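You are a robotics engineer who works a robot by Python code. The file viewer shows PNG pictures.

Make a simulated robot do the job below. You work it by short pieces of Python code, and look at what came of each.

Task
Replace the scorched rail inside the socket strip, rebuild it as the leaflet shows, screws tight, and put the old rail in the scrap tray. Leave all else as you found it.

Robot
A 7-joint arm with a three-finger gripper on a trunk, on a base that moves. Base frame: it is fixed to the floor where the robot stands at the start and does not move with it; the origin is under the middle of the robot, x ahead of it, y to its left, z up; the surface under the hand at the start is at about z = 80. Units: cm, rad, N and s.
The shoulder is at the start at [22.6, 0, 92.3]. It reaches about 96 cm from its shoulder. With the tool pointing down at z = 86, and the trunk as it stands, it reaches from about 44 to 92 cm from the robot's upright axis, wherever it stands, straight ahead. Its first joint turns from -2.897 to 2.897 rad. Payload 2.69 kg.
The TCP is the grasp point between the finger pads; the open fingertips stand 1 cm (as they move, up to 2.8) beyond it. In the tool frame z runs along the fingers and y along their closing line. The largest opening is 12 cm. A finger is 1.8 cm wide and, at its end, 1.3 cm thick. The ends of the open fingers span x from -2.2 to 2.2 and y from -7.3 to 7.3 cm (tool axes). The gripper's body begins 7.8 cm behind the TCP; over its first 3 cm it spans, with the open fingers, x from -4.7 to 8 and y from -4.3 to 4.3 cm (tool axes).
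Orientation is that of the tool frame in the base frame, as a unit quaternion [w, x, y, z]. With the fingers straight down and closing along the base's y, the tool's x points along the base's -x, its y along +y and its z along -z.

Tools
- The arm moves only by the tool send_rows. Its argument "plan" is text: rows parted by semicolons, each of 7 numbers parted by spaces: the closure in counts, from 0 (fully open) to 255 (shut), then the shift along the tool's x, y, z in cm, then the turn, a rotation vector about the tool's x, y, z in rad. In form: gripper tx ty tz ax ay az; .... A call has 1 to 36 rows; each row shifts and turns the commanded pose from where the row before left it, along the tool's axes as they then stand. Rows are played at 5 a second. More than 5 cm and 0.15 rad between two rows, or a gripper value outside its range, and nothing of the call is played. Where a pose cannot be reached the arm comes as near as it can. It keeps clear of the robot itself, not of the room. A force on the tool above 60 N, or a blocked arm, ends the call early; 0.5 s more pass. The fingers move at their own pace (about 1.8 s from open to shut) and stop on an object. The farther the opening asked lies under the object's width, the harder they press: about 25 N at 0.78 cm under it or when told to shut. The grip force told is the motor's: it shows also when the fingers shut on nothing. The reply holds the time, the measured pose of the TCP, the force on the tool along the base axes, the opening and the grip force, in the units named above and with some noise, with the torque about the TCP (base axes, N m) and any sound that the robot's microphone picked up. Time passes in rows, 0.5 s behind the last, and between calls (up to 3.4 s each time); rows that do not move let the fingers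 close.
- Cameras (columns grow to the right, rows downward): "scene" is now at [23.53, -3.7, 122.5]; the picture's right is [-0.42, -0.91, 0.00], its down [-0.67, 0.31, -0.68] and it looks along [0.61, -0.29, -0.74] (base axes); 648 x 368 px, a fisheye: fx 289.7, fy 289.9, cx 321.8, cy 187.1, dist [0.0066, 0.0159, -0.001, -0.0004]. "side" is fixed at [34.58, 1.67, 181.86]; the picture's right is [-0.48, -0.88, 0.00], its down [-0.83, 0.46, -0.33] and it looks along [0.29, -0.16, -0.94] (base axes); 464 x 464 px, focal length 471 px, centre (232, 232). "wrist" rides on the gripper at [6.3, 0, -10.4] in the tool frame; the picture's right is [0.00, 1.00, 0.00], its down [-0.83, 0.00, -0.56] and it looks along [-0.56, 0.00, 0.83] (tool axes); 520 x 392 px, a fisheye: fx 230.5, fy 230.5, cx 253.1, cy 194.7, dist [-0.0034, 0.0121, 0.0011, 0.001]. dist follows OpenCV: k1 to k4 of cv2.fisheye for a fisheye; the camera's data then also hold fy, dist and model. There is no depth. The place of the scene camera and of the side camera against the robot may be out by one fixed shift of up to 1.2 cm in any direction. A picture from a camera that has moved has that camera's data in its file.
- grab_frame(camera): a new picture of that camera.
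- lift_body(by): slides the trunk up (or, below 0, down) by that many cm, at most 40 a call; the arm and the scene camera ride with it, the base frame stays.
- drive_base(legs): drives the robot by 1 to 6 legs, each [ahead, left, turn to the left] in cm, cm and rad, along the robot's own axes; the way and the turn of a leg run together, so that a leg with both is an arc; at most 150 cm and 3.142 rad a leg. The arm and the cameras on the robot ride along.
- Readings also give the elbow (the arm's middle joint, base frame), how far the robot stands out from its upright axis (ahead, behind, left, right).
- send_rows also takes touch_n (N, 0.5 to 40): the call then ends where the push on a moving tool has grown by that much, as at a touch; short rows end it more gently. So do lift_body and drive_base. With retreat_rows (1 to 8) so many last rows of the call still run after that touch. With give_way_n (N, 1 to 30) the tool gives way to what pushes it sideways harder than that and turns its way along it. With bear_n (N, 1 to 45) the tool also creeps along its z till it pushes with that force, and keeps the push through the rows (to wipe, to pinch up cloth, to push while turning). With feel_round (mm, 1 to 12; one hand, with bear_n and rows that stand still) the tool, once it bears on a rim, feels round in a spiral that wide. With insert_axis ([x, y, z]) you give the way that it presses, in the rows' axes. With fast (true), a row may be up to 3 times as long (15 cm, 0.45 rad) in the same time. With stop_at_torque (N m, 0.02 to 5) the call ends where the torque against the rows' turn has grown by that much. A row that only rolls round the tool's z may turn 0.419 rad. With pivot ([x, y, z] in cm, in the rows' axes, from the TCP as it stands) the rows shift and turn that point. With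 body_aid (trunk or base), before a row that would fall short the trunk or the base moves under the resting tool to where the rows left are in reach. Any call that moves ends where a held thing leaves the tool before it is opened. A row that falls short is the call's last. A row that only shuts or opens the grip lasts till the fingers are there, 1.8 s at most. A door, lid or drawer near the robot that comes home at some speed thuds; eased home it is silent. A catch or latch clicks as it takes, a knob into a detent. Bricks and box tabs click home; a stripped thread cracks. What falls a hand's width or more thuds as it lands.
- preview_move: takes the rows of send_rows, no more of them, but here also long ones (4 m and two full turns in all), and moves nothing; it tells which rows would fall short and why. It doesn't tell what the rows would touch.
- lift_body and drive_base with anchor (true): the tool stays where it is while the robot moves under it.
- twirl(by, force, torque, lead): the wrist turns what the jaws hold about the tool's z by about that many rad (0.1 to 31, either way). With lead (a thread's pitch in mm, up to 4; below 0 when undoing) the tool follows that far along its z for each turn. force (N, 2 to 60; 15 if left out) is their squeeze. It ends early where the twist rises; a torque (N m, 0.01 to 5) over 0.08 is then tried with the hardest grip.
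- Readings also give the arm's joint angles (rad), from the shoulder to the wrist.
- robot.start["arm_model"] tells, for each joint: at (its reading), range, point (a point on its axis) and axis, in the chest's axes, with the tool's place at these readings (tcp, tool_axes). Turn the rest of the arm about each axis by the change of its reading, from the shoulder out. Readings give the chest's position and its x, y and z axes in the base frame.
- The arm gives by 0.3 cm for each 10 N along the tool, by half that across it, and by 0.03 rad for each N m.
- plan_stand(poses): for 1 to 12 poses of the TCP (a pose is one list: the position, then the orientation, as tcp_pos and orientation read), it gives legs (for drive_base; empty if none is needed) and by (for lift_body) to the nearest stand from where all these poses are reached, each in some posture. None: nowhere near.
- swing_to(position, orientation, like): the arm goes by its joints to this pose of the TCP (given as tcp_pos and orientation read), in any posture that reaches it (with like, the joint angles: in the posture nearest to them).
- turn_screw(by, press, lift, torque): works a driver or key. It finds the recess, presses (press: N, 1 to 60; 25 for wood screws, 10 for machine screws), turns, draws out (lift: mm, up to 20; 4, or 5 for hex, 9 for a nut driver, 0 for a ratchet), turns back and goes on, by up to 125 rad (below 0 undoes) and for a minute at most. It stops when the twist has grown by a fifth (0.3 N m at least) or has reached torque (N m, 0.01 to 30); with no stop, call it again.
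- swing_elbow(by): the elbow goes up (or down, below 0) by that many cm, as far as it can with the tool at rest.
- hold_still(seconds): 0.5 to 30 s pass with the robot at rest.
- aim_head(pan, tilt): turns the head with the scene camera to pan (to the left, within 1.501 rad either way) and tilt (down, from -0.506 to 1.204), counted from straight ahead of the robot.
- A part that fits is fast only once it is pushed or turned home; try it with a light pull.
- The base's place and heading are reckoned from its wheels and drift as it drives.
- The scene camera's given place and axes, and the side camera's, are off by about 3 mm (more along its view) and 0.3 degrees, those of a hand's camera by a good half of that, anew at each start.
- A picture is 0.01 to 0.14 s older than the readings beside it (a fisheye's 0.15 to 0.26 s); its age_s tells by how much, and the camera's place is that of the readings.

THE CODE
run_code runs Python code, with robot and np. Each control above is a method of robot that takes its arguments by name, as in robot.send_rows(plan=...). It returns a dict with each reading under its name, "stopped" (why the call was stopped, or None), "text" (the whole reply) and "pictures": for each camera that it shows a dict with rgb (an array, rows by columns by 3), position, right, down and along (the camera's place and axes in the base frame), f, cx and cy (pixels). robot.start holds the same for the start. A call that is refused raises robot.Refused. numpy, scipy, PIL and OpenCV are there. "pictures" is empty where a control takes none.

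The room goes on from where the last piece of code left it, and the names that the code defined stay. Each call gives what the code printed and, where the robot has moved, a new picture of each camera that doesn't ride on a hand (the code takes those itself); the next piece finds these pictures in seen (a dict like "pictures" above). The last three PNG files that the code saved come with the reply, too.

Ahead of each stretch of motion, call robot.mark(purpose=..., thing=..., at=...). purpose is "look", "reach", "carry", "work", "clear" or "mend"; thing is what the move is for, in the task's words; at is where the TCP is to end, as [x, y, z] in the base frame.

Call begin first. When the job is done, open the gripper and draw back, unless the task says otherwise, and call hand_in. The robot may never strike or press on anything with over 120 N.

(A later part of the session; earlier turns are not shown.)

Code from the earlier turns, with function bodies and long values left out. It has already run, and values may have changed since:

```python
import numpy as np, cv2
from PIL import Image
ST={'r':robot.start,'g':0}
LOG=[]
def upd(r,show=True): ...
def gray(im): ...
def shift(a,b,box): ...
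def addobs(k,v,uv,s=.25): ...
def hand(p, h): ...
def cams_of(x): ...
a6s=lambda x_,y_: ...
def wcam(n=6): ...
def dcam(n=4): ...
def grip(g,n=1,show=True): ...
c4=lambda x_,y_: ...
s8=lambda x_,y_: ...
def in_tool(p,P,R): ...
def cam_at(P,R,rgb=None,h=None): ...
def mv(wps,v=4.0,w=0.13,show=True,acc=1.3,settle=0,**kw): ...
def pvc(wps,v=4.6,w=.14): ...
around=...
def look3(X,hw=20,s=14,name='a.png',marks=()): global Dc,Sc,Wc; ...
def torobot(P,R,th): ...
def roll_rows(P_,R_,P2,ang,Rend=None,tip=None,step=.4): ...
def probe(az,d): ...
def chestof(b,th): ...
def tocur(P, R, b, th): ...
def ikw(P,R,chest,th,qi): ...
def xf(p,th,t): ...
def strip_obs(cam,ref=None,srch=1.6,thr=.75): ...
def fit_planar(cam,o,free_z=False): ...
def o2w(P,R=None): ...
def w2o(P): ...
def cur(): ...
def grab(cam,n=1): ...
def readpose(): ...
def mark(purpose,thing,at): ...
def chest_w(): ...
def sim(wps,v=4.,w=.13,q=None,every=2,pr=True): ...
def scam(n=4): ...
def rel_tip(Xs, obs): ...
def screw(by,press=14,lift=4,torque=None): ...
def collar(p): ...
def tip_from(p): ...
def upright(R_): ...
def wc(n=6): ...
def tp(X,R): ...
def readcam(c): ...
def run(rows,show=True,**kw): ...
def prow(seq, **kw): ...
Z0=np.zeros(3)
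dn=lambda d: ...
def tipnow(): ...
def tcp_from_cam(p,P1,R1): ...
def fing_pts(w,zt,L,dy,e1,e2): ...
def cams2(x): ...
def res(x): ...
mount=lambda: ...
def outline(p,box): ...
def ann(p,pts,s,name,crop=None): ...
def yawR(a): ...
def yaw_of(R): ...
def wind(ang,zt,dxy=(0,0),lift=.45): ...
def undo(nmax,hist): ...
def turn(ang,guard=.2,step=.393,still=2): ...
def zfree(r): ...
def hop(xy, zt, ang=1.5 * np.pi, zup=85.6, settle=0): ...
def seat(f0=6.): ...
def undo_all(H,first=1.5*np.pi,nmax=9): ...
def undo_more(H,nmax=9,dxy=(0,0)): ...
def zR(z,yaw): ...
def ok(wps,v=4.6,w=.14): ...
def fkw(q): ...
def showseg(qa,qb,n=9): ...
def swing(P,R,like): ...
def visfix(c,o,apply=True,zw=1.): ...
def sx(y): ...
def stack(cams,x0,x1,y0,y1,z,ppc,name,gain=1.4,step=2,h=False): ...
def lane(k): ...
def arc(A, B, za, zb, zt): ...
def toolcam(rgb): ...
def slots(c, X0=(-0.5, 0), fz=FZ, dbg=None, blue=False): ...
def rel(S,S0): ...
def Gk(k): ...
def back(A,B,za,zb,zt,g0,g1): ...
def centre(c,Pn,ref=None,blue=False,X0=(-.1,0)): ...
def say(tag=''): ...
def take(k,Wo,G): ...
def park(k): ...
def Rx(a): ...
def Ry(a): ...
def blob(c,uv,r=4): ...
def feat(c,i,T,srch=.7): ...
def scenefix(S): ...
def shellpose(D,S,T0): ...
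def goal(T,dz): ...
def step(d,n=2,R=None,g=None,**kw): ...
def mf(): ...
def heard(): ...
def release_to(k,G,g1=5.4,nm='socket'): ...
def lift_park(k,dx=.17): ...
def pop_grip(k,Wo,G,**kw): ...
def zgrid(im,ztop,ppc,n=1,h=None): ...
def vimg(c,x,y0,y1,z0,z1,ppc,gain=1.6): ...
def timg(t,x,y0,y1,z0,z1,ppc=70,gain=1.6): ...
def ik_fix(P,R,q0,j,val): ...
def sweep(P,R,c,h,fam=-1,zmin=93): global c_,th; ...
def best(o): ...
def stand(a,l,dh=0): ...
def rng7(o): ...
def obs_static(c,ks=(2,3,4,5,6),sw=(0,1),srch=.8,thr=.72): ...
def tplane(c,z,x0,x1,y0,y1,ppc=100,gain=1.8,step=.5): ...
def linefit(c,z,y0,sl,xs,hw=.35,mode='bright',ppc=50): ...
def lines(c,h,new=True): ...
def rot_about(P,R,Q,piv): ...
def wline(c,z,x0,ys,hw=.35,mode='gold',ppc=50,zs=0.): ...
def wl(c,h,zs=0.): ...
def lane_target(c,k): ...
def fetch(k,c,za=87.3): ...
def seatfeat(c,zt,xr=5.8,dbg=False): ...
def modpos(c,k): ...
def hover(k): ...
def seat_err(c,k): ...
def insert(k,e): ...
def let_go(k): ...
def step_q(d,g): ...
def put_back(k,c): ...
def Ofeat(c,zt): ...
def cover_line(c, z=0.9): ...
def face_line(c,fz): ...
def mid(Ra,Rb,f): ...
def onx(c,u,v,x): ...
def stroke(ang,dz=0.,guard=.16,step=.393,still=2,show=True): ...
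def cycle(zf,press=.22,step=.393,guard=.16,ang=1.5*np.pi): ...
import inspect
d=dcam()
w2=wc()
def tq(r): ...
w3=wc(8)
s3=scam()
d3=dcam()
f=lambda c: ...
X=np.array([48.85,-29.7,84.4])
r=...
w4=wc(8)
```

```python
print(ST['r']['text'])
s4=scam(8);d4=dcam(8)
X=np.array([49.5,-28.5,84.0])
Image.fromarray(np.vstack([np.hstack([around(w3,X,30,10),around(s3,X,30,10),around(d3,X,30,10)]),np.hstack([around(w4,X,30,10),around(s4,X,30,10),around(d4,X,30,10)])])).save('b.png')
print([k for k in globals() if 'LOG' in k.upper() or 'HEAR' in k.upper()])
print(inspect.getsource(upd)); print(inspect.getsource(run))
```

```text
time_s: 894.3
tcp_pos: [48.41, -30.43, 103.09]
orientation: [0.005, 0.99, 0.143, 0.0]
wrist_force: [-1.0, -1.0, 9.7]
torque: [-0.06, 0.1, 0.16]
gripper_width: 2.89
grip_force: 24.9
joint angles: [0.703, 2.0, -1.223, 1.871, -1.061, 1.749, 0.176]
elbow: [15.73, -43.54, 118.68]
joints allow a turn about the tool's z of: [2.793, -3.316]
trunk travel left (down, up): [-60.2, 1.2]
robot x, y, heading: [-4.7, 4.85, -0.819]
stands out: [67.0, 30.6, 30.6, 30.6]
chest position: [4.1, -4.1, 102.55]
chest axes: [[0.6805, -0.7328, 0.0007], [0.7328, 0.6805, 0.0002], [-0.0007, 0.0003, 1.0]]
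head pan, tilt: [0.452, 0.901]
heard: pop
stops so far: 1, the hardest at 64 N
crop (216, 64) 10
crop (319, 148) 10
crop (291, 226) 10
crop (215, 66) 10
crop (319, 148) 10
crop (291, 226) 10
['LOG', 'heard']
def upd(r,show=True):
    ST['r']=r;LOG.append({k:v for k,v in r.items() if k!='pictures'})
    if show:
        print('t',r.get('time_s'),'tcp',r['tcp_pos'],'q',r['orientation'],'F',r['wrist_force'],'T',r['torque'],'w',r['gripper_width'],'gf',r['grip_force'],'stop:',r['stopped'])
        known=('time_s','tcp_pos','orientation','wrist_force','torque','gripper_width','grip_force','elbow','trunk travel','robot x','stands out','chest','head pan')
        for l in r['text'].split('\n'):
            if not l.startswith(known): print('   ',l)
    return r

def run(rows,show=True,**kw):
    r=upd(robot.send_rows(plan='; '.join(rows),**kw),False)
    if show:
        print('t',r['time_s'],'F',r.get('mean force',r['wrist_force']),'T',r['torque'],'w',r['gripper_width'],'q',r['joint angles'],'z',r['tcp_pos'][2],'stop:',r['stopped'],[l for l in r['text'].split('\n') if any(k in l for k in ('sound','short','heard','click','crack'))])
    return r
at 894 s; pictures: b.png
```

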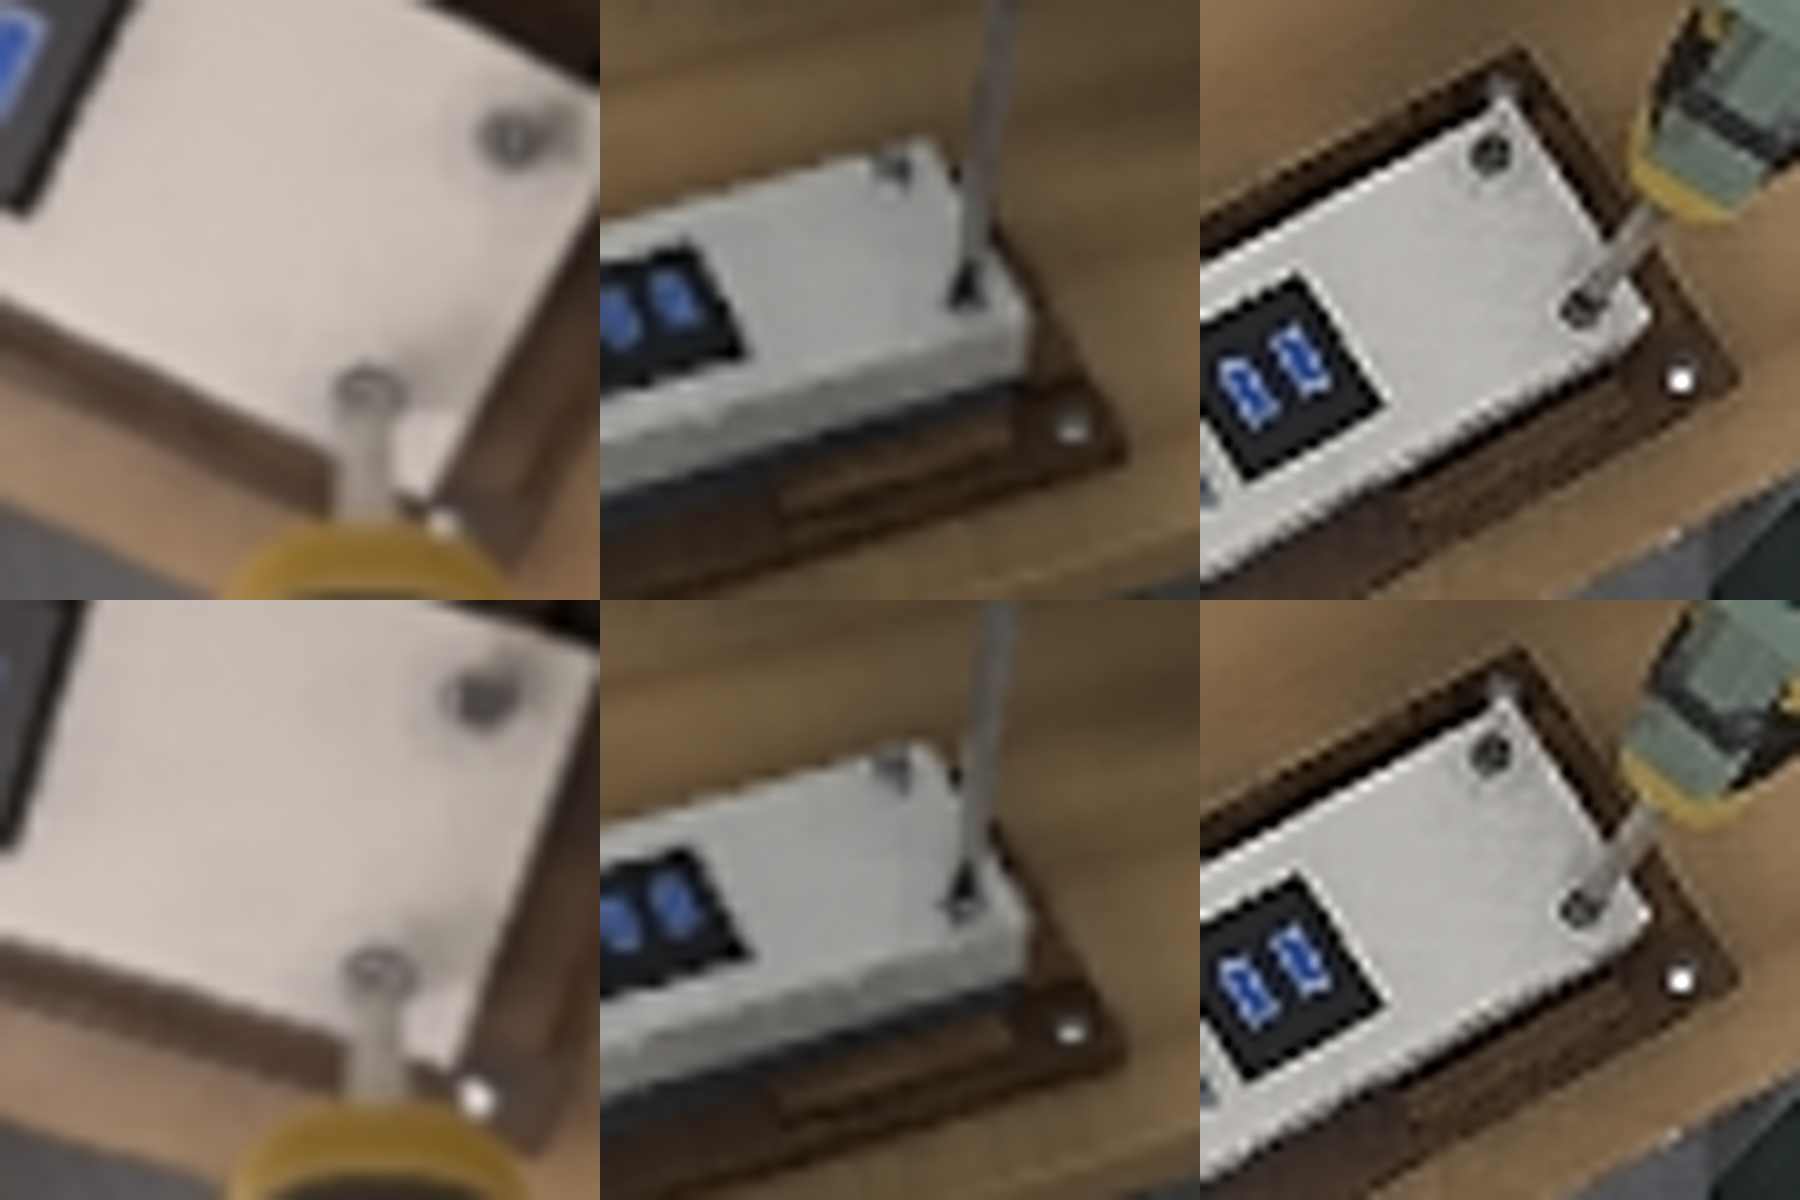

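```python
for i,l in enumerate(LOG):
    if l.get('heard'): print(i,l['time_s'],l['heard'],l['tcp_pos'],l['wrist_force'],l['torque'],l['stopped'])
print(len(LOG))
for i,l in enumerate(LOG[:110]):
    print(i,l['time_s'],l['tcp_pos'],'F',l.get('mean force',l['wrist_force']),'T',l['torque'],'w',l['gripper_width'],'q7',l['joint angles'][6],(l['stopped'] or '')[:60])
```

```text
0.03, -0.05] w 3.36 q7 -2.391 
25 79.3 [31.02, -49.94, 106.04] F [-0.2, -0.3, -1.3] T [-0.02, 0.04, 0.02] w 3.36 q7 -2.391 
26 80.6 [31.02, -49.94, 106.04] F [0.4, 0.3, -1.2] T [0.04, 0.01, 0.01] w 3.36 q7 -2.391 
27 85.3 [49.31, -29.8, 105.47] F [0.23, -0.23, -0.78] T [-0.04, 0.0, 0.02] w 3.36 q7 0.838 
28 86.8 [49.39, -30.91, 104.49] F [0.49, 0.11, -0.8] T [0.0, 0.04, -0.02] w 3.36 q7 0.845 
29 87.7 [49.22, -30.87, 104.39] F [0.2, 0.0, -0.4] T [-0.01, 0.03, 0.04] w 3.36 q7 0.848 
30 142.5 [48.71, -30.88, 104.3] F [-0.5, 0.6, -0.3] T [0.03, 0.04, 0.03] w 3.36 q7 -2.395 
31 143.0 [48.72, -30.84, 104.3] F [-0.42, 0.36, -0.98] T [0.01, -0.01, 0.02] w 3.36 q7 -2.409 
32 192.7 [48.74, -30.81, 104.44] F [1.4, -0.1, -1.1] T [0.02, -0.02, 0.01] w 3.36 q7 -2.119 
33 193.2 [48.72, -30.79, 104.41] F [0.22, 0.05, -0.88] T [0.01, 0.01, 0.0] w 3.36 q7 -2.129 
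34 238.9 [48.72, -30.76, 104.71] F [0.3, 1.1, -1.0] T [0.0, -0.01, 0.03] w 3.32 q7 -2.424 
35 239.4 [48.73, -30.74, 104.68] F [0.26, 0.37, -1.22] T [0.01, 0.0, -0.02] w 3.32 q7 -2.435 
36 240.4 [48.49, -30.86, 105.04] F [-0.4, 0.7, -0.8] T [-0.02, -0.02, -0.01] w 3.32 q7 -2.492 
37 289.0 [49.96, -31.03, 103.98] F [0.5, -0.1, 0.7] T [-0.02, -0.01, 0.03] w 3.32 q7 -2.246 
38 289.5 [49.95, -31.02, 103.98] F [-0.03, 0.06, -0.91] T [0.03, -0.03, -0.01] w 3.32 q7 -2.255 
39 291.7 [55.26, -28.92, 102.53] F [0.4, -0.2, -1.1] T [0.01, -0.01, -0.01] w 3.32 q7 -2.244 
40 293.8 [53.53, -28.79, 102.67] F [0.76, 0.09, -0.61] T [0.03, -0.13, -0.02] w 3.32 q7 -2.231 
41 294.7 [53.06, -29.03, 102.46] F [0.2, 0.4, -0.9] T [0.04, -0.07, -0.03] w 3.32 q7 -2.225 
42 300.4 [49.38, -30.84, 105.08] F [0.23, 0.17, -0.87] T [-0.02, 0.0, -0.03] w 3.32 q7 0.822 
43 301.9 [48.82, -31.28, 104.51] F [0.04, 0.01, -0.85] T [-0.03, 0.02, 0.01] w 3.32 q7 2.37 
44 303.4 [48.63, -31.3, 103.95] F [-0.78, 0.32, 4.13] T [0.08, 0.06, 0.03] w 3.32 q7 2.37 
45 305.5 [49.14, -30.92, 103.76] F [0.78, 0.39, 4.99] T [0.16, -0.12, -0.12] w 3.27 q7 0.904 
46 307.5 [48.58, -30.07, 103.57] F [1.0, -0.52, 5.72] T [0.06, -0.11, -0.29] w 3.07 q7 -0.623 
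47 308.5 [48.37, -30.08, 103.48] F [0.7, -0.1, -1.2] T [0.01, -0.03, 0.01] w 0.0 q7 -1.251 stopped in row 4: the held thing left the tool; the commande
48 313.2 [42.49, -26.48, 107.76] F [0.16, 0.23, 0.46] T [0.02, 0.0, -0.02] w 6.5 q7 0.667 
49 314.4 [43.97, -27.5, 101.11] F [0.5, 0.6, -0.6] T [-0.04, 0.02, -0.01] w 4.58 q7 0.763 
50 315.3 [43.94, -27.49, 101.14] F [-0.18, -0.1, 0.28] T [0.05, 0.01, 0.01] w 2.86 q7 0.763 
51 317.8 [48.62, -30.71, 102.07] F [-0.23, 0.33, -0.31] T [0.07, 0.07, -0.02] w 2.86 q7 0.487 
52 318.7 [48.6, -30.69, 102.05] F [-1.07, 0.21, 4.41] T [0.01, 0.11, 0.01] w 2.86 q7 0.487 
53 319.7 [48.7, -30.62, 101.92] F [0.6, -0.2, 0.0] T [-0.02, -0.05, 0.01] w 2.86 q7 0.41 stopped in row 3: the torque grew by the amount asked; the c
54 320.3 [48.71, -30.62, 101.92] F [-0.16, 0.01, 2.75] T [-0.01, -0.01, -0.02] w 2.86 q7 0.408 
55 321.4 [48.68, -30.57, 101.91] F [-0.05, -0.23, 2.6] T [-0.08, -0.03, 0.03] w 2.86 q7 0.539 
56 322.5 [48.81, -30.74, 102.05] F [-0.42, 0.58, 2.7] T [0.01, -0.02, 0.02] w 2.86 q7 0.663 
57 323.6 [48.67, -30.56, 101.99] F [0.44, -0.38, 5.15] T [-0.09, -0.1, -0.01] w 2.86 q7 0.792 
58 325.1 [48.7, -30.67, 102.06] F [0.32, 0.73, 2.7] T [0.03, -0.08, -0.01] w 2.86 q7 1.293 
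59 327.0 [48.62, -30.55, 101.94] F [1.12, 0.34, 2.79] T [0.06, -0.11, -0.02] w 2.86 q7 1.796 
60 329.8 [48.6, -30.55, 101.95] F [-0.3, -0.4, 6.3] T [-0.06, 0.0, 0.0] w 2.86 q7 0.236 
61 334.3 [52.47, -30.9, 102.6] F [-0.18, -0.2, -0.56] T [0.03, 0.01, -0.01] w 2.86 q7 2.192 
62 335.4 [52.34, -31.02, 101.81] F [0.72, 0.32, 3.37] T [0.11, -0.09, -0.01] w 2.86 q7 2.192 
63 336.1 [52.34, -30.99, 101.81] F [0.68, -0.1, 8.01] T [0.05, -0.05, 0.01] w 2.86 q7 2.194 
64 341.0 [52.22, -31.0, 101.72] F [-0.4, -0.1, 5.4] T [0.06, 0.06, -0.07] w 2.86 q7 0.504 
65 343.1 [52.45, -31.08, 101.7] F [0.8, 0.6, 5.3] T [0.02, 0.0, -0.02] w 2.86 q7 -2.447 
66 346.5 [52.26, -31.05, 101.64] F [0.1, -0.4, 4.8] T [0.0, -0.11, 0.02] w 2.86 q7 2.206 
67 349.3 [52.37, -31.11, 101.72] F [0.4, 1.1, 7.2] T [0.1, -0.05, -0.01] w 2.86 q7 -2.45 
68 352.8 [52.43, -31.06, 101.57] F [0.2, -0.1, 7.4] T [0.1, -0.02, -0.01] w 2.86 q7 2.204 
69 355.7 [52.42, -31.07, 101.8] F [0.6, -0.8, 8.1] T [0.0, 0.04, -0.01] w 2.86 q7 -2.454 
70 359.0 [52.39, -30.89, 101.83] F [-0.6, 0.1, 3.2] T [0.03, 0.0, -0.02] w 2.86 q7 2.204 
71 362.1 [52.4, -31.04, 101.91] F [0.7, -0.8, 7.5] T [-0.02, -0.03, -0.03] w 2.86 q7 -2.456 
72 365.5 [52.42, -31.03, 101.91] F [0.0, 0.0, 2.8] T [0.06, 0.0, 0.01] w 2.86 q7 2.197 
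73 368.4 [52.42, -31.02, 101.96] F [-0.8, -0.3, 6.1] T [-0.03, 0.05, 0.01] w 2.86 q7 -2.452 
74 371.7 [52.41, -31.07, 101.97] F [0.0, -0.8, 5.2] T [-0.06, 0.06, -0.02] w 2.86 q7 2.197 
75 374.6 [52.54, -31.0, 101.86] F [-1.0, 0.2, 7.3] T [-0.05, 0.06, -0.03] w 2.86 q7 -2.454 
76 378.0 [52.25, -30.93, 102.0] F [-1.1, 0.1, 2.2] T [-0.02, 0.09, 0.03] w 2.86 q7 2.194 
77 380.9 [52.39, -30.99, 102.04] F [0.3, -0.5, 6.3] T [0.06, 0.08, -0.02] w 2.86 q7 -2.457 
78 384.5 [52.37, -30.95, 102.05] F [-0.9, 0.6, 2.9] T [0.0, 0.01, 0.01] w 2.86 q7 2.192 
79 387.4 [52.23, -30.95, 102.02] F [-0.2, 0.4, 3.4] T [0.04, 0.04, -0.03] w 2.86 q7 -2.461 
80 391.1 [52.27, -30.94, 102.01] F [0.0, -0.1, 6.7] T [-0.06, 0.1, 0.0] w 2.86 q7 2.185 
81 394.0 [52.38, -31.15, 102.01] F [-0.23, 0.15, 5.38] T [-0.01, 0.02, 0.02] w 2.86 q7 -2.466 
82 397.5 [52.44, -31.08, 102.03] F [0.0, -0.1, 5.3] T [-0.05, 0.03, 0.01] w 2.86 q7 2.189 
83 400.4 [52.42, -31.04, 101.99] F [-0.1, -0.25, 5.31] T [-0.04, 0.07, -0.01] w 2.86 q7 -2.457 
84 404.5 [48.64, -31.02, 102.07] F [-0.3, 0.4, 6.0] T [0.1, 0.0, 0.0] w 2.86 q7 2.217 
85 407.7 [48.54, -31.07, 101.96] F [-0.3, 0.25, 5.67] T [0.04, 0.06, 0.01] w 2.86 q7 -2.435 
86 411.3 [48.56, -30.9, 102.03] F [0.3, -1.1, 5.5] T [-0.06, 0.05, -0.04] w 2.86 q7 2.222 
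87 414.2 [48.53, -30.99, 101.96] F [-0.11, -0.04, 5.69] T [-0.06, -0.04, 0.0] w 2.86 q7 -2.424 
88 420.5 [49.55, 8.6, 102.87] F [-0.38, 0.11, -0.64] T [-0.01, 0.02, 0.01] w 2.86 q7 2.028 
89 421.6 [49.5, 8.79, 101.63] F [-0.46, -0.48, 3.99] T [-0.06, 0.05, -0.02] w 2.86 q7 2.227 
90 422.3 [49.47, 8.78, 101.62] F [0.08, -0.27, 4.84] T [-0.05, -0.02, -0.02] w 2.86 q7 2.229 
91 424.5 [49.4, 8.68, 101.76] F [0.2, 0.0, -0.9] T [0.03, -0.02, -0.02] w 2.86 q7 0.679 
92 426.7 [49.31, 8.71, 101.58] F [-0.21, -0.95, 0.16] T [-0.17, 0.05, 0.01] w 2.86 q7 -2.429 
93 430.2 [49.42, 8.96, 101.62] F [0.1, -1.6, 5.3] T [-0.19, -0.01, -0.01] w 2.86 q7 2.246 
94 433.3 [49.51, 8.79, 101.7] F [-0.31, -0.68, 4.31] T [-0.17, 0.0, -0.05] w 2.86 q7 -2.426 
95 437.0 [49.41, 8.83, 101.61] F [0.7, -1.3, 7.7] T [-0.15, 0.05, 0.02] w 2.86 q7 2.248 
96 439.8 [49.53, 8.89, 101.81] F [0.24, -0.85, 6.77] T [-0.12, 0.02, 0.01] w 2.86 q7 -2.435 
97 443.3 [49.33, 8.68, 101.9] F [-0.3, -0.9, 6.8] T [-0.11, 0.0, 0.02] w 2.86 q7 2.238 
98 446.6 [49.54, 8.73, 101.82] F [-0.03, -0.45, 9.23] T [-0.06, 0.02, -0.01] w 2.86 q7 -2.419 
99 450.0 [49.33, 8.82, 101.85] F [0.6, 0.1, 5.9] T [-0.03, -0.07, -0.01] w 2.86 q7 2.255 
100 452.9 [49.42, 8.61, 101.85] F [0.25, -0.69, 7.43] T [-0.04, 0.01, -0.02] w 2.86 q7 -2.431 
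101 456.6 [49.45, 8.7, 101.9] F [-0.4, -0.5, 4.6] T [-0.03, -0.09, 0.01] w 2.86 q7 2.238 
102 459.4 [49.56, 8.88, 101.94] F [0.12, -1.31, 4.93] T [-0.16, 0.04, -0.01] w 2.86 q7 -2.421 
103 462.9 [49.33, 8.77, 101.94] F [0.0, -0.3, 8.0] T [-0.08, -0.1, -0.01] w 2.86 q7 2.238 
104 466.0 [49.46, 8.71, 101.93] F [-0.05, 0.25, 9.14] T [-0.05, 0.01, -0.02] w 2.86 q7 -2.423 
105 469.5 [49.41, 8.76, 102.05] F [0.0, -0.4, 3.4] T [-0.09, -0.08, 0.01] w 2.86 q7 2.244 
106 472.5 [49.52, 8.86, 101.97] F [0.0, -0.22, 2.75] T [-0.04, -0.04, -0.03] w 2.86 q7 -2.436 
107 475.8 [49.25, 8.75, 101.86] F [0.5, -1.6, 5.7] T [-0.05, -0.08, 0.02] w 2.86 q7 2.241 
108 478.7 [49.27, 8.71, 101.86] F [0.14, -0.29, 5.22] T [-0.05, -0.04, 0.0] w 2.86 q7 -2.412 
109 483.2 [53.26, 8.73, 102.41] F [0.17, 0.0, -1.01] T [-0.01, -0.02, -0.03] w 2.86 q7 2.131
at 894 s; pictures: none, as the robot has not moved
```

```python
for i,l in enumerate(LOG):
    if l.get('heard'): print(i,l['time_s'],l['heard'],l['tcp_pos'],l['wrist_force'],l['torque'],l['stopped'])
print(len(LOG))
for i in (30,32,34,37): print(i,[x for x in LOG[i]['text'].split('\n')][-4:])
for i in range(109,130):
    l=LOG[i];print(i,l['time_s'],'F',l.get('mean force',l['wrist_force']),'T',l['torque'],'w',l['gripper_width'],'q7',l['joint angles'][6],(l['stopped'] or '')[:60])
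```

```text
145 577.7 pop [51.09, -3.03, 85.61] [3.6, -0.7, -0.7] [-0.02, -0.07, 0.0] None
160 603.3 pop [51.01, -6.8, 85.51] [0.6, 0.8, -2.9] [0.09, -0.11, -0.11] stopped in row 11: the force on the tool changed by as much as was asked; the commanded pose now lies on the row's line, as far along as the tool got
171 615.6 snap [50.96, -7.12, 85.55] [5.7, -0.3, 1.1] [0.19, -0.07, 0.05] None
193 631.2 pop [50.67, -7.16, 85.92] [16.6, -1.0, -3.9] [-0.05, -0.7, 0.04] None
201 642.9 pop [50.82, -11.41, 85.56] [4.5, -1.9, -0.4] [-0.04, -0.16, 0.03] None
208 653.5 pop [50.77, -15.43, 85.59] [2.7, 1.1, 2.3] [-0.02, -0.08, 0.02] None
215 663.6 pop [50.71, -19.84, 85.62] [6.7, 0.4, 2.8] [0.02, -0.16, 0.02] None
222 673.9 pop [50.45, -24.06, 85.33] [4.5, -2.0, 3.0] [-0.01, -0.13, -0.04] None
260 750.8 snap [50.6, -23.87, 85.63] [1.3, 2.0, 9.7] [0.0, 0.25, 0.02] None
266 761.5 snap [50.72, -19.68, 85.64] [0.1, 1.4, 7.7] [-0.06, -0.11, -0.02] None
272 772.2 snap [50.88, -15.51, 85.55] [-0.6, -0.8, 8.2] [0.0, 0.03, 0.02] None
278 782.9 snap [50.96, -11.28, 85.57] [0.7, 1.0, 9.6] [0.03, 0.07, -0.02] None
284 793.6 snap [51.17, -6.98, 85.28] [1.4, 1.6, 10.0] [-0.01, 0.08, -0.02] None
290 804.7 snap [51.13, -2.95, 85.53] [-0.4, -0.7, 7.8] [-0.02, 0.01, 0.01] None
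330 894.3 pop [48.41, -30.43, 103.09] [-1.0, -1.0, 9.7] [-0.06, 0.1, 0.16] None
331
30 ['chest position: [11.47, -15.12, 102.92]', 'chest axes: [[0.6792, -0.734, 0.0], [0.734, 0.6792, 0.0], [0.0, 0.0, 1.0]]', 'head pan, tilt: [0.452, 0.901]', 'turned: -6.685']
32 ['chest position: [11.57, -15.21, 102.81]', 'chest axes: [[0.6792, -0.734, 0.0], [0.734, 0.6792, 0.0], [0.0, 0.0, 1.0]]', 'head pan, tilt: [0.452, 0.901]', 'turned: -19.024']
34 ['chest position: [11.58, -15.21, 102.85]', 'chest axes: [[0.6792, -0.734, -0.0001], [0.734, 0.6792, 0.0], [0.0001, 0.0, 1.0]]', 'head pan, tilt: [0.452, 0.901]', 'turned: -13.073']
37 ['chest position: [11.5, -15.1, 103.22]', 'chest axes: [[0.6792, -0.734, 0.0], [0.734, 0.6792, -0.0001], [0.0001, 0.0, 1.0]]', 'head pan, tilt: [0.452, 0.901]', 'turned: -13.893']
109 483.2 F [0.17, 0.0, -1.01] T [-0.01, -0.02, -0.03] w 2.86 q7 2.131 
110 484.3 F [-0.06, -0.27, 7.45] T [-0.06, -0.02, 0.01] w 2.86 q7 2.316 
111 486.3 F [-0.3, 0.2, 5.6] T [0.01, 0.05, -0.04] w 2.86 q7 0.747 
112 488.3 F [0.14, 0.07, 5.12] T [0.0, 0.01, 0.01] w 2.86 q7 -2.349 
113 491.9 F [-1.2, 0.6, 4.7] T [0.02, 0.05, 0.01] w 2.86 q7 2.306 
114 494.8 F [0.72, 0.08, 7.1] T [-0.02, -0.05, -0.04] w 2.86 q7 -2.367 
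115 498.2 F [0.1, -0.2, 6.4] T [0.03, 0.04, 0.0] w 2.86 q7 2.285 
116 501.1 F [0.6, -0.13, 6.99] T [-0.03, -0.04, 0.01] w 2.86 q7 -2.363 
117 504.6 F [-0.5, -1.3, 5.8] T [-0.08, 0.04, 0.0] w 2.86 q7 2.302 
118 507.6 F [-0.29, -0.16, 7.0] T [-0.03, 0.04, 0.0] w 2.86 q7 -2.354 
119 511.1 F [0.0, -0.6, 5.5] T [0.0, -0.02, 0.01] w 2.86 q7 2.285 
120 514.0 F [0.19, -0.21, 4.94] T [0.0, -0.02, -0.07] w 2.86 q7 -2.365 
121 517.4 F [0.0, -0.4, 4.8] T [-0.09, 0.01, 0.02] w 2.86 q7 2.302 
122 520.3 F [0.31, 0.01, 6.77] T [0.06, -0.01, 0.01] w 2.86 q7 -2.354 
123 523.8 F [-0.6, -1.1, 7.9] T [-0.03, 0.01, -0.01] w 2.86 q7 2.29 
124 526.7 F [-0.21, -0.45, 6.78] T [-0.02, 0.09, -0.01] w 2.86 q7 -2.367 
125 530.1 F [0.7, -0.6, 6.9] T [-0.05, 0.01, 0.04] w 2.86 q7 2.302 
126 533.0 F [-0.55, -0.28, 6.86] T [0.02, 0.01, -0.02] w 2.86 q7 -2.361 
127 536.5 F [0.1, -0.7, 4.5] T [-0.11, 0.01, 0.0] w 2.86 q7 2.286 
128 539.6 F [-0.11, 0.2, 4.95] T [0.0, 0.04, 0.02] w 2.86 q7 -2.368 
129 547.4 F [0.3, -0.2, -0.1] T [-0.01, 0.03, 0.0] w 2.86 q7 -0.859
at 894 s; pictures: none, as the robot has not moved
```

```python
s4=scam(16);d4=dcam(16)
def cr(p,box,sc): 
    x0,y0,x1,y1=box;return cv2.resize(p['rgb'][y0:y1,x0:x1],None,fx=sc,fy=sc,interpolation=cv2.INTER_CUBIC)
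bs=(160,160,380,260);bd=(130,225,350,375)
A=cr(s3,bs,7);B=cr(s4,bs,7);D=np.clip(128+4*(B.astype(int)-A),0,255).astype(np.uint8)
Image.fromarray(np.vstack([A,B,D])).save('a.png')
A=cr(d3,bd,4);B=cr(d4,bd,4);D=np.clip(128+4*(B.astype(int)-A),0,255).astype(np.uint8);A0=cr(d,bd,4);D0=np.clip(128+4*(B.astype(int)-A0),0,255).astype(np.uint8)
Image.fromarray(np.vstack([np.hstack([A,B]),np.hstack([D,D0])])).save('b.png')
Image.fromarray(cv2.resize(w4['rgb'],None,fx=3,fy=3,interpolation=cv2.INTER_CUBIC)).save('c.png')
```

```text
at 894 s; pictures: b.png, c.png
```

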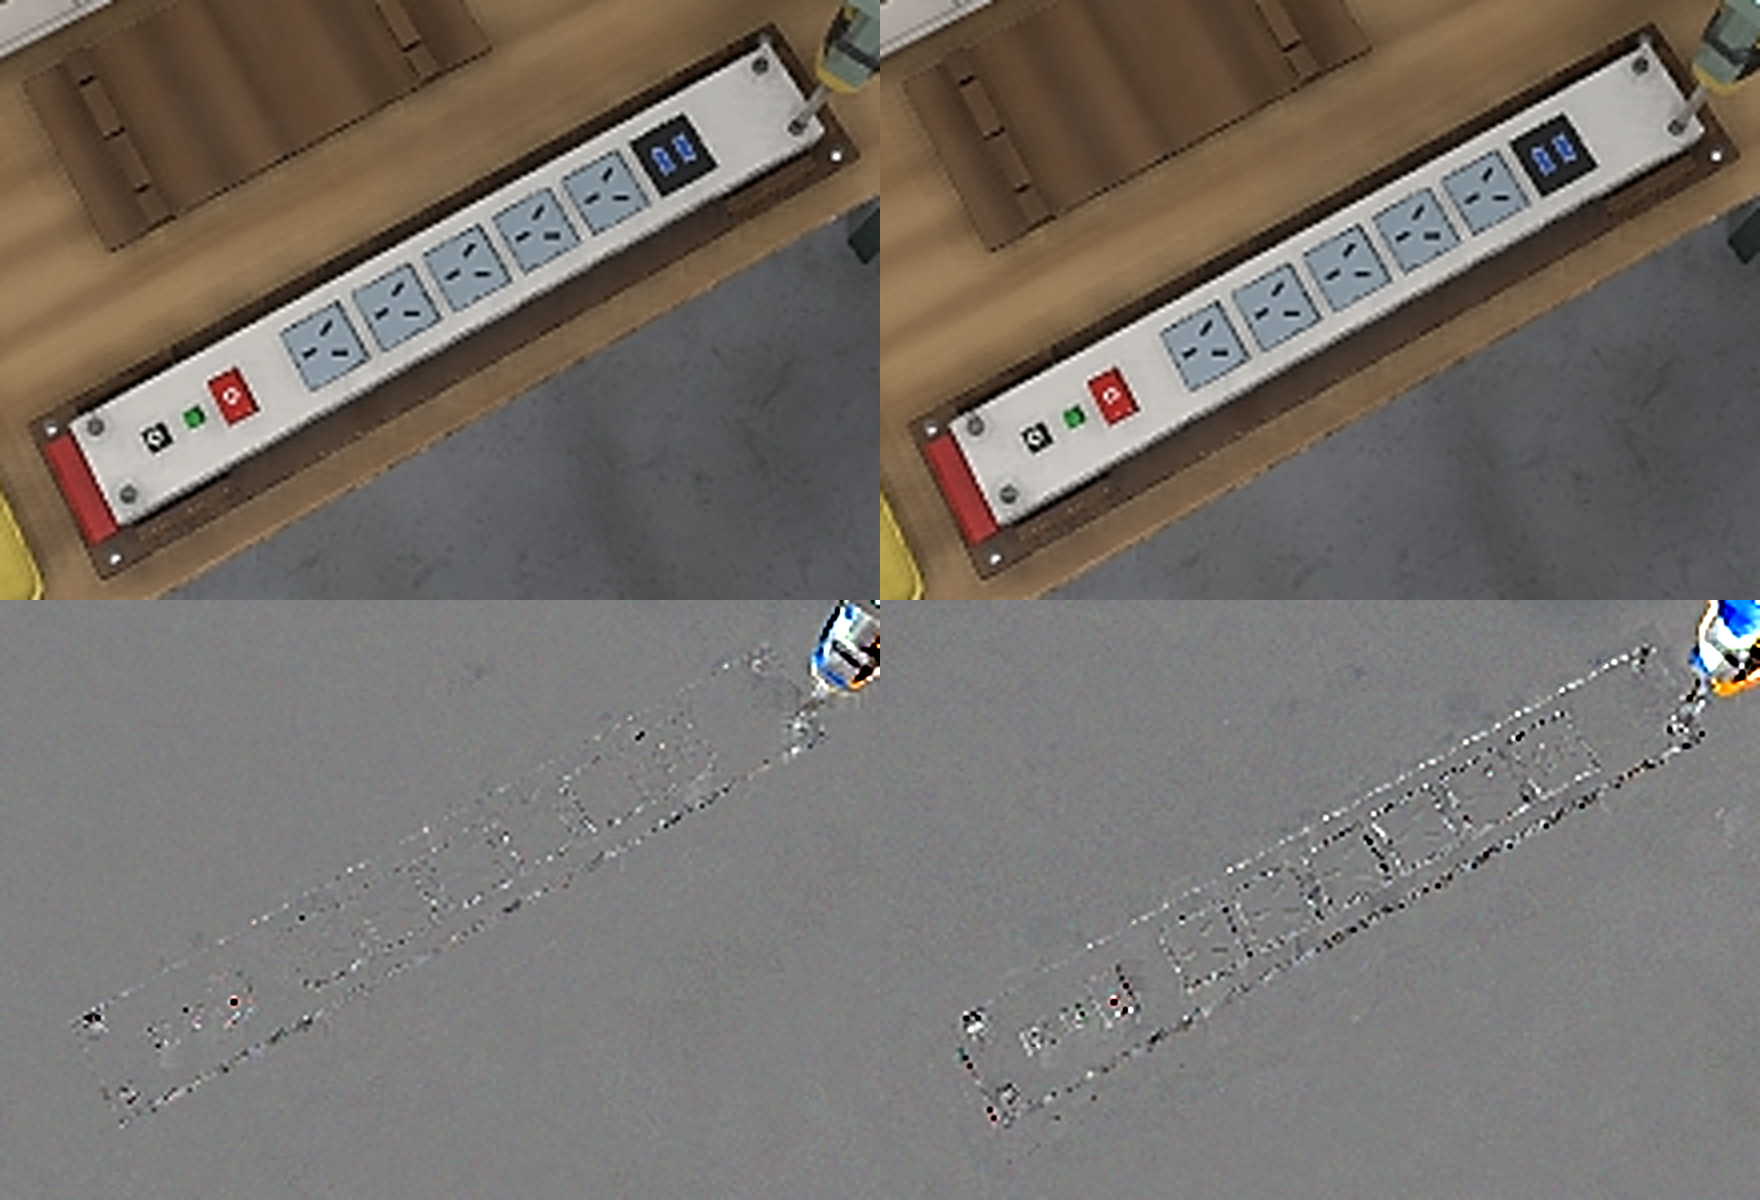

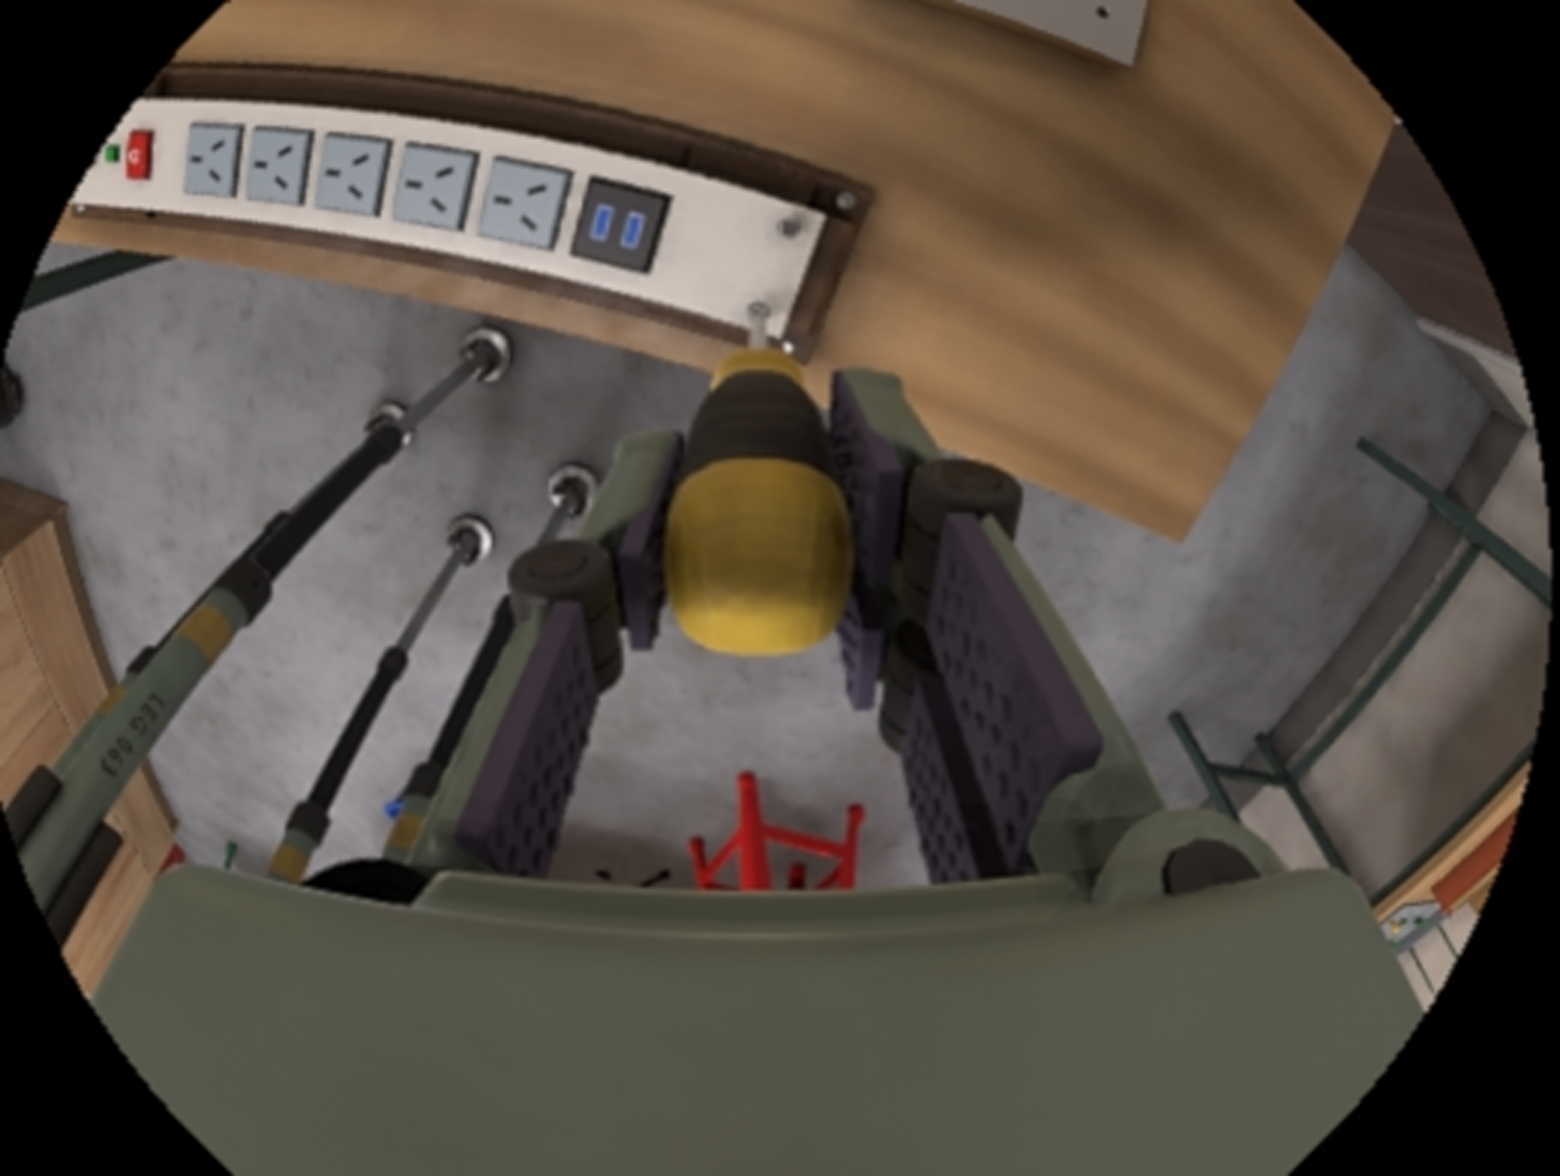

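```python
for i in list(range(158,173)):
    l=LOG[i];print(i,l['time_s'],l['tcp_pos'],'F',l.get('mean force',l['wrist_force']),'T',l['torque'],'w',l['gripper_width'],l.get('heard'),(l['stopped'] or '')[:50])
for i in range(3):
    r=prow([(Z0,.15),(Z0,0)],show=False)
    print(i,r['joint angles'][6],r['torque'],r['wrist_force'],r['gripper_width'],r['tcp_pos'],heard())
    if tq(r)>.26 or tq(r)<.1 or heard() or r['gripper_width']>2.95 or r['wrist_force'][2]<2: break
w5=wc(8)
Image.fromarray(np.hstack([f(w4),f(w5)])).save('a.png')
```

```text
158 597.3 [58.86, -3.17, 88.14] F [0.03, 0.0, -4.12] T [0.23, -0.02, 0.0] w 4.41 None 
159 600.6 [50.96, -6.92, 86.83] F [-0.07, 0.13, -4.05] T [0.22, -0.04, 0.02] w 4.41 None 
160 603.3 [51.01, -6.8, 85.51] F [0.6, 0.8, -2.9] T [0.09, -0.11, -0.11] w 4.41 pop stopped in row 11: the force on the tool changed b
161 603.9 [51.01, -6.81, 85.51] F [0.94, 2.04, -2.77] T [0.04, -0.12, -0.06] w 4.41 None 
162 604.8 [51.01, -6.8, 85.51] F [0.05, 0.77, -0.47] T [0.08, -0.1, -0.1] w 4.41 None 
163 605.7 [50.99, -6.93, 85.24] F [0.19, 0.79, 0.66] T [0.09, -0.06, 0.06] w 4.41 None 
164 606.6 [50.99, -6.93, 85.23] F [-0.28, 0.01, -0.2] T [0.06, -0.13, 0.09] w 4.41 None 
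165 607.5 [50.98, -6.93, 85.22] F [-0.73, -0.35, 2.83] T [0.09, -0.14, 0.07] w 4.41 None 
166 609.6 [51.01, -7.06, 85.69] F [-0.14, 0.7, -4.1] T [0.09, -0.01, 0.08] w 4.41 None 
167 610.8 [50.98, -6.97, 85.35] F [2.1, -1.2, 4.7] T [-0.03, -0.3, 0.09] w 4.41 None 
168 612.0 [51.02, -6.87, 85.17] F [0.07, -0.07, -2.79] T [0.0, -0.04, -0.01] w 5.56 None 
169 613.7 [50.99, -7.17, 85.43] F [-0.03, -0.11, 0.09] T [0.0, 0.0, -0.01] w 5.4 None 
170 614.4 [50.79, -7.04, 85.46] F [0.5, 0.6, 0.3] T [0.02, -0.01, -0.03] w 5.4 None 
171 615.6 [50.96, -7.12, 85.55] F [4.22, 0.41, 1.57] T [0.19, -0.07, 0.05] w 4.4 snap 
172 616.3 [50.94, -7.12, 85.57] F [6.81, 0.07, -2.47] T [0.08, -0.22, 0.04] w 4.4 None 
0 0.314 [-0.07, 0.11, 0.2] [-0.2, -1.1, 10.4] 2.89 [48.46, -30.54, 103.11] None
1 0.476 [0.0, 0.01, 0.19] [0.2, -0.3, 10.3] 2.89 [48.41, -30.62, 103.01] None
2 0.613 [-0.03, -0.09, 0.22] [-0.7, 0.3, 7.2] 2.89 [48.38, -30.52, 103.02] None
at 896 s; pictures: scene, side, a.png
```

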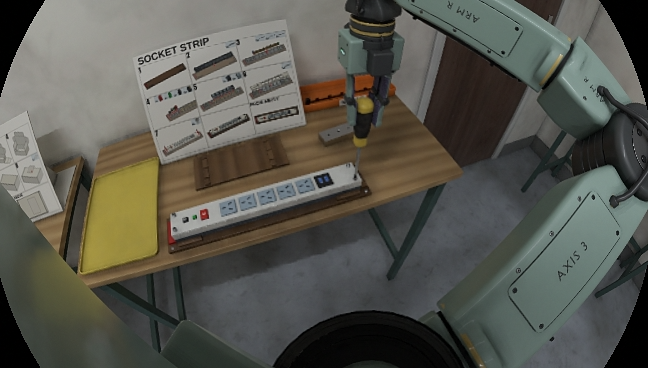

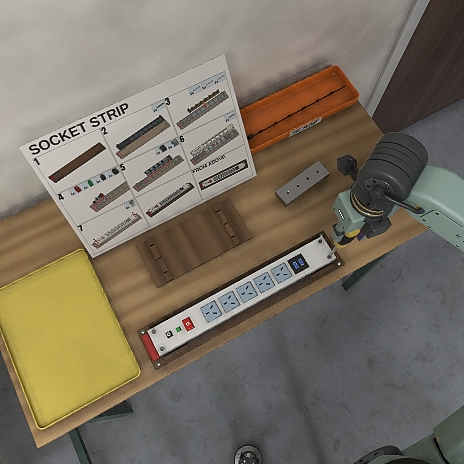

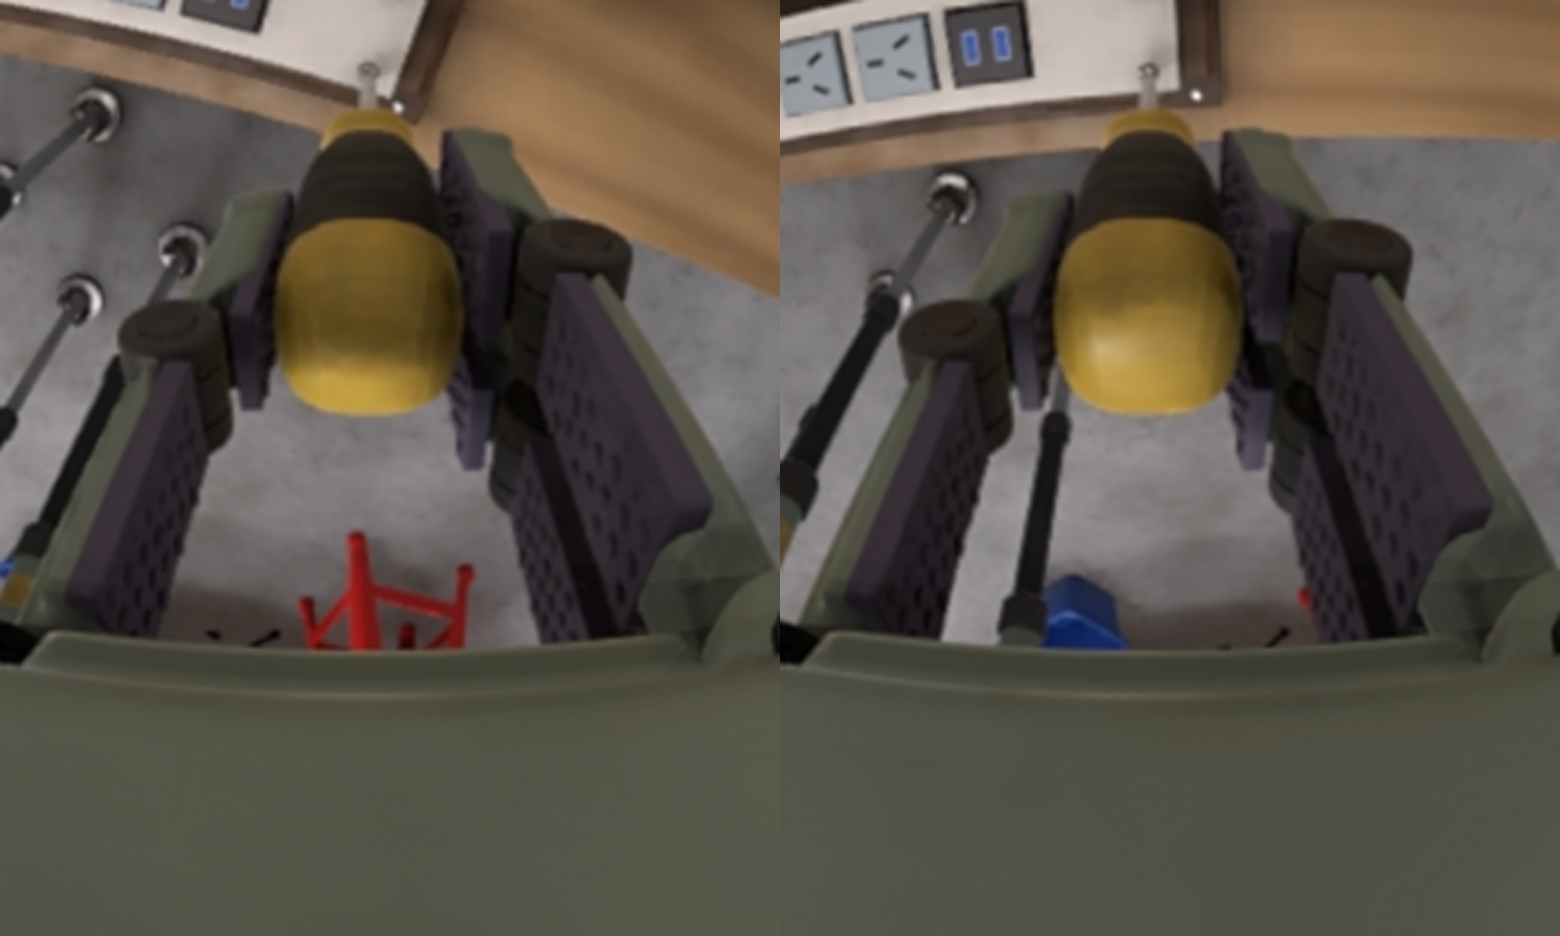

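```python
for i in range(3):
    r=prow([(dn(.02),.14),(Z0,.13),(Z0,0)],show=False)
    print(i,r['joint angles'][6],r['torque'],r['wrist_force'],r['gripper_width'],r['tcp_pos'],heard())
    if tq(r)>.28 or tq(r)<.15 or heard() or r['gripper_width']>2.96 or r['wrist_force'][2]<2: break
w6=wc(8)
Image.fromarray(np.hstack([f(w5),f(w6)])).save('a.png')
```

```text
0 0.887 [-0.08, -0.05, 0.26] [-0.1, 0.9, 9.6] 2.89 [48.37, -30.41, 103.15] None
1 1.162 [-0.03, -0.02, 0.3] [0.8, 0.0, 10.0] 2.89 [48.34, -30.45, 103.15] None
at 898 s; pictures: scene, side, a.png
```

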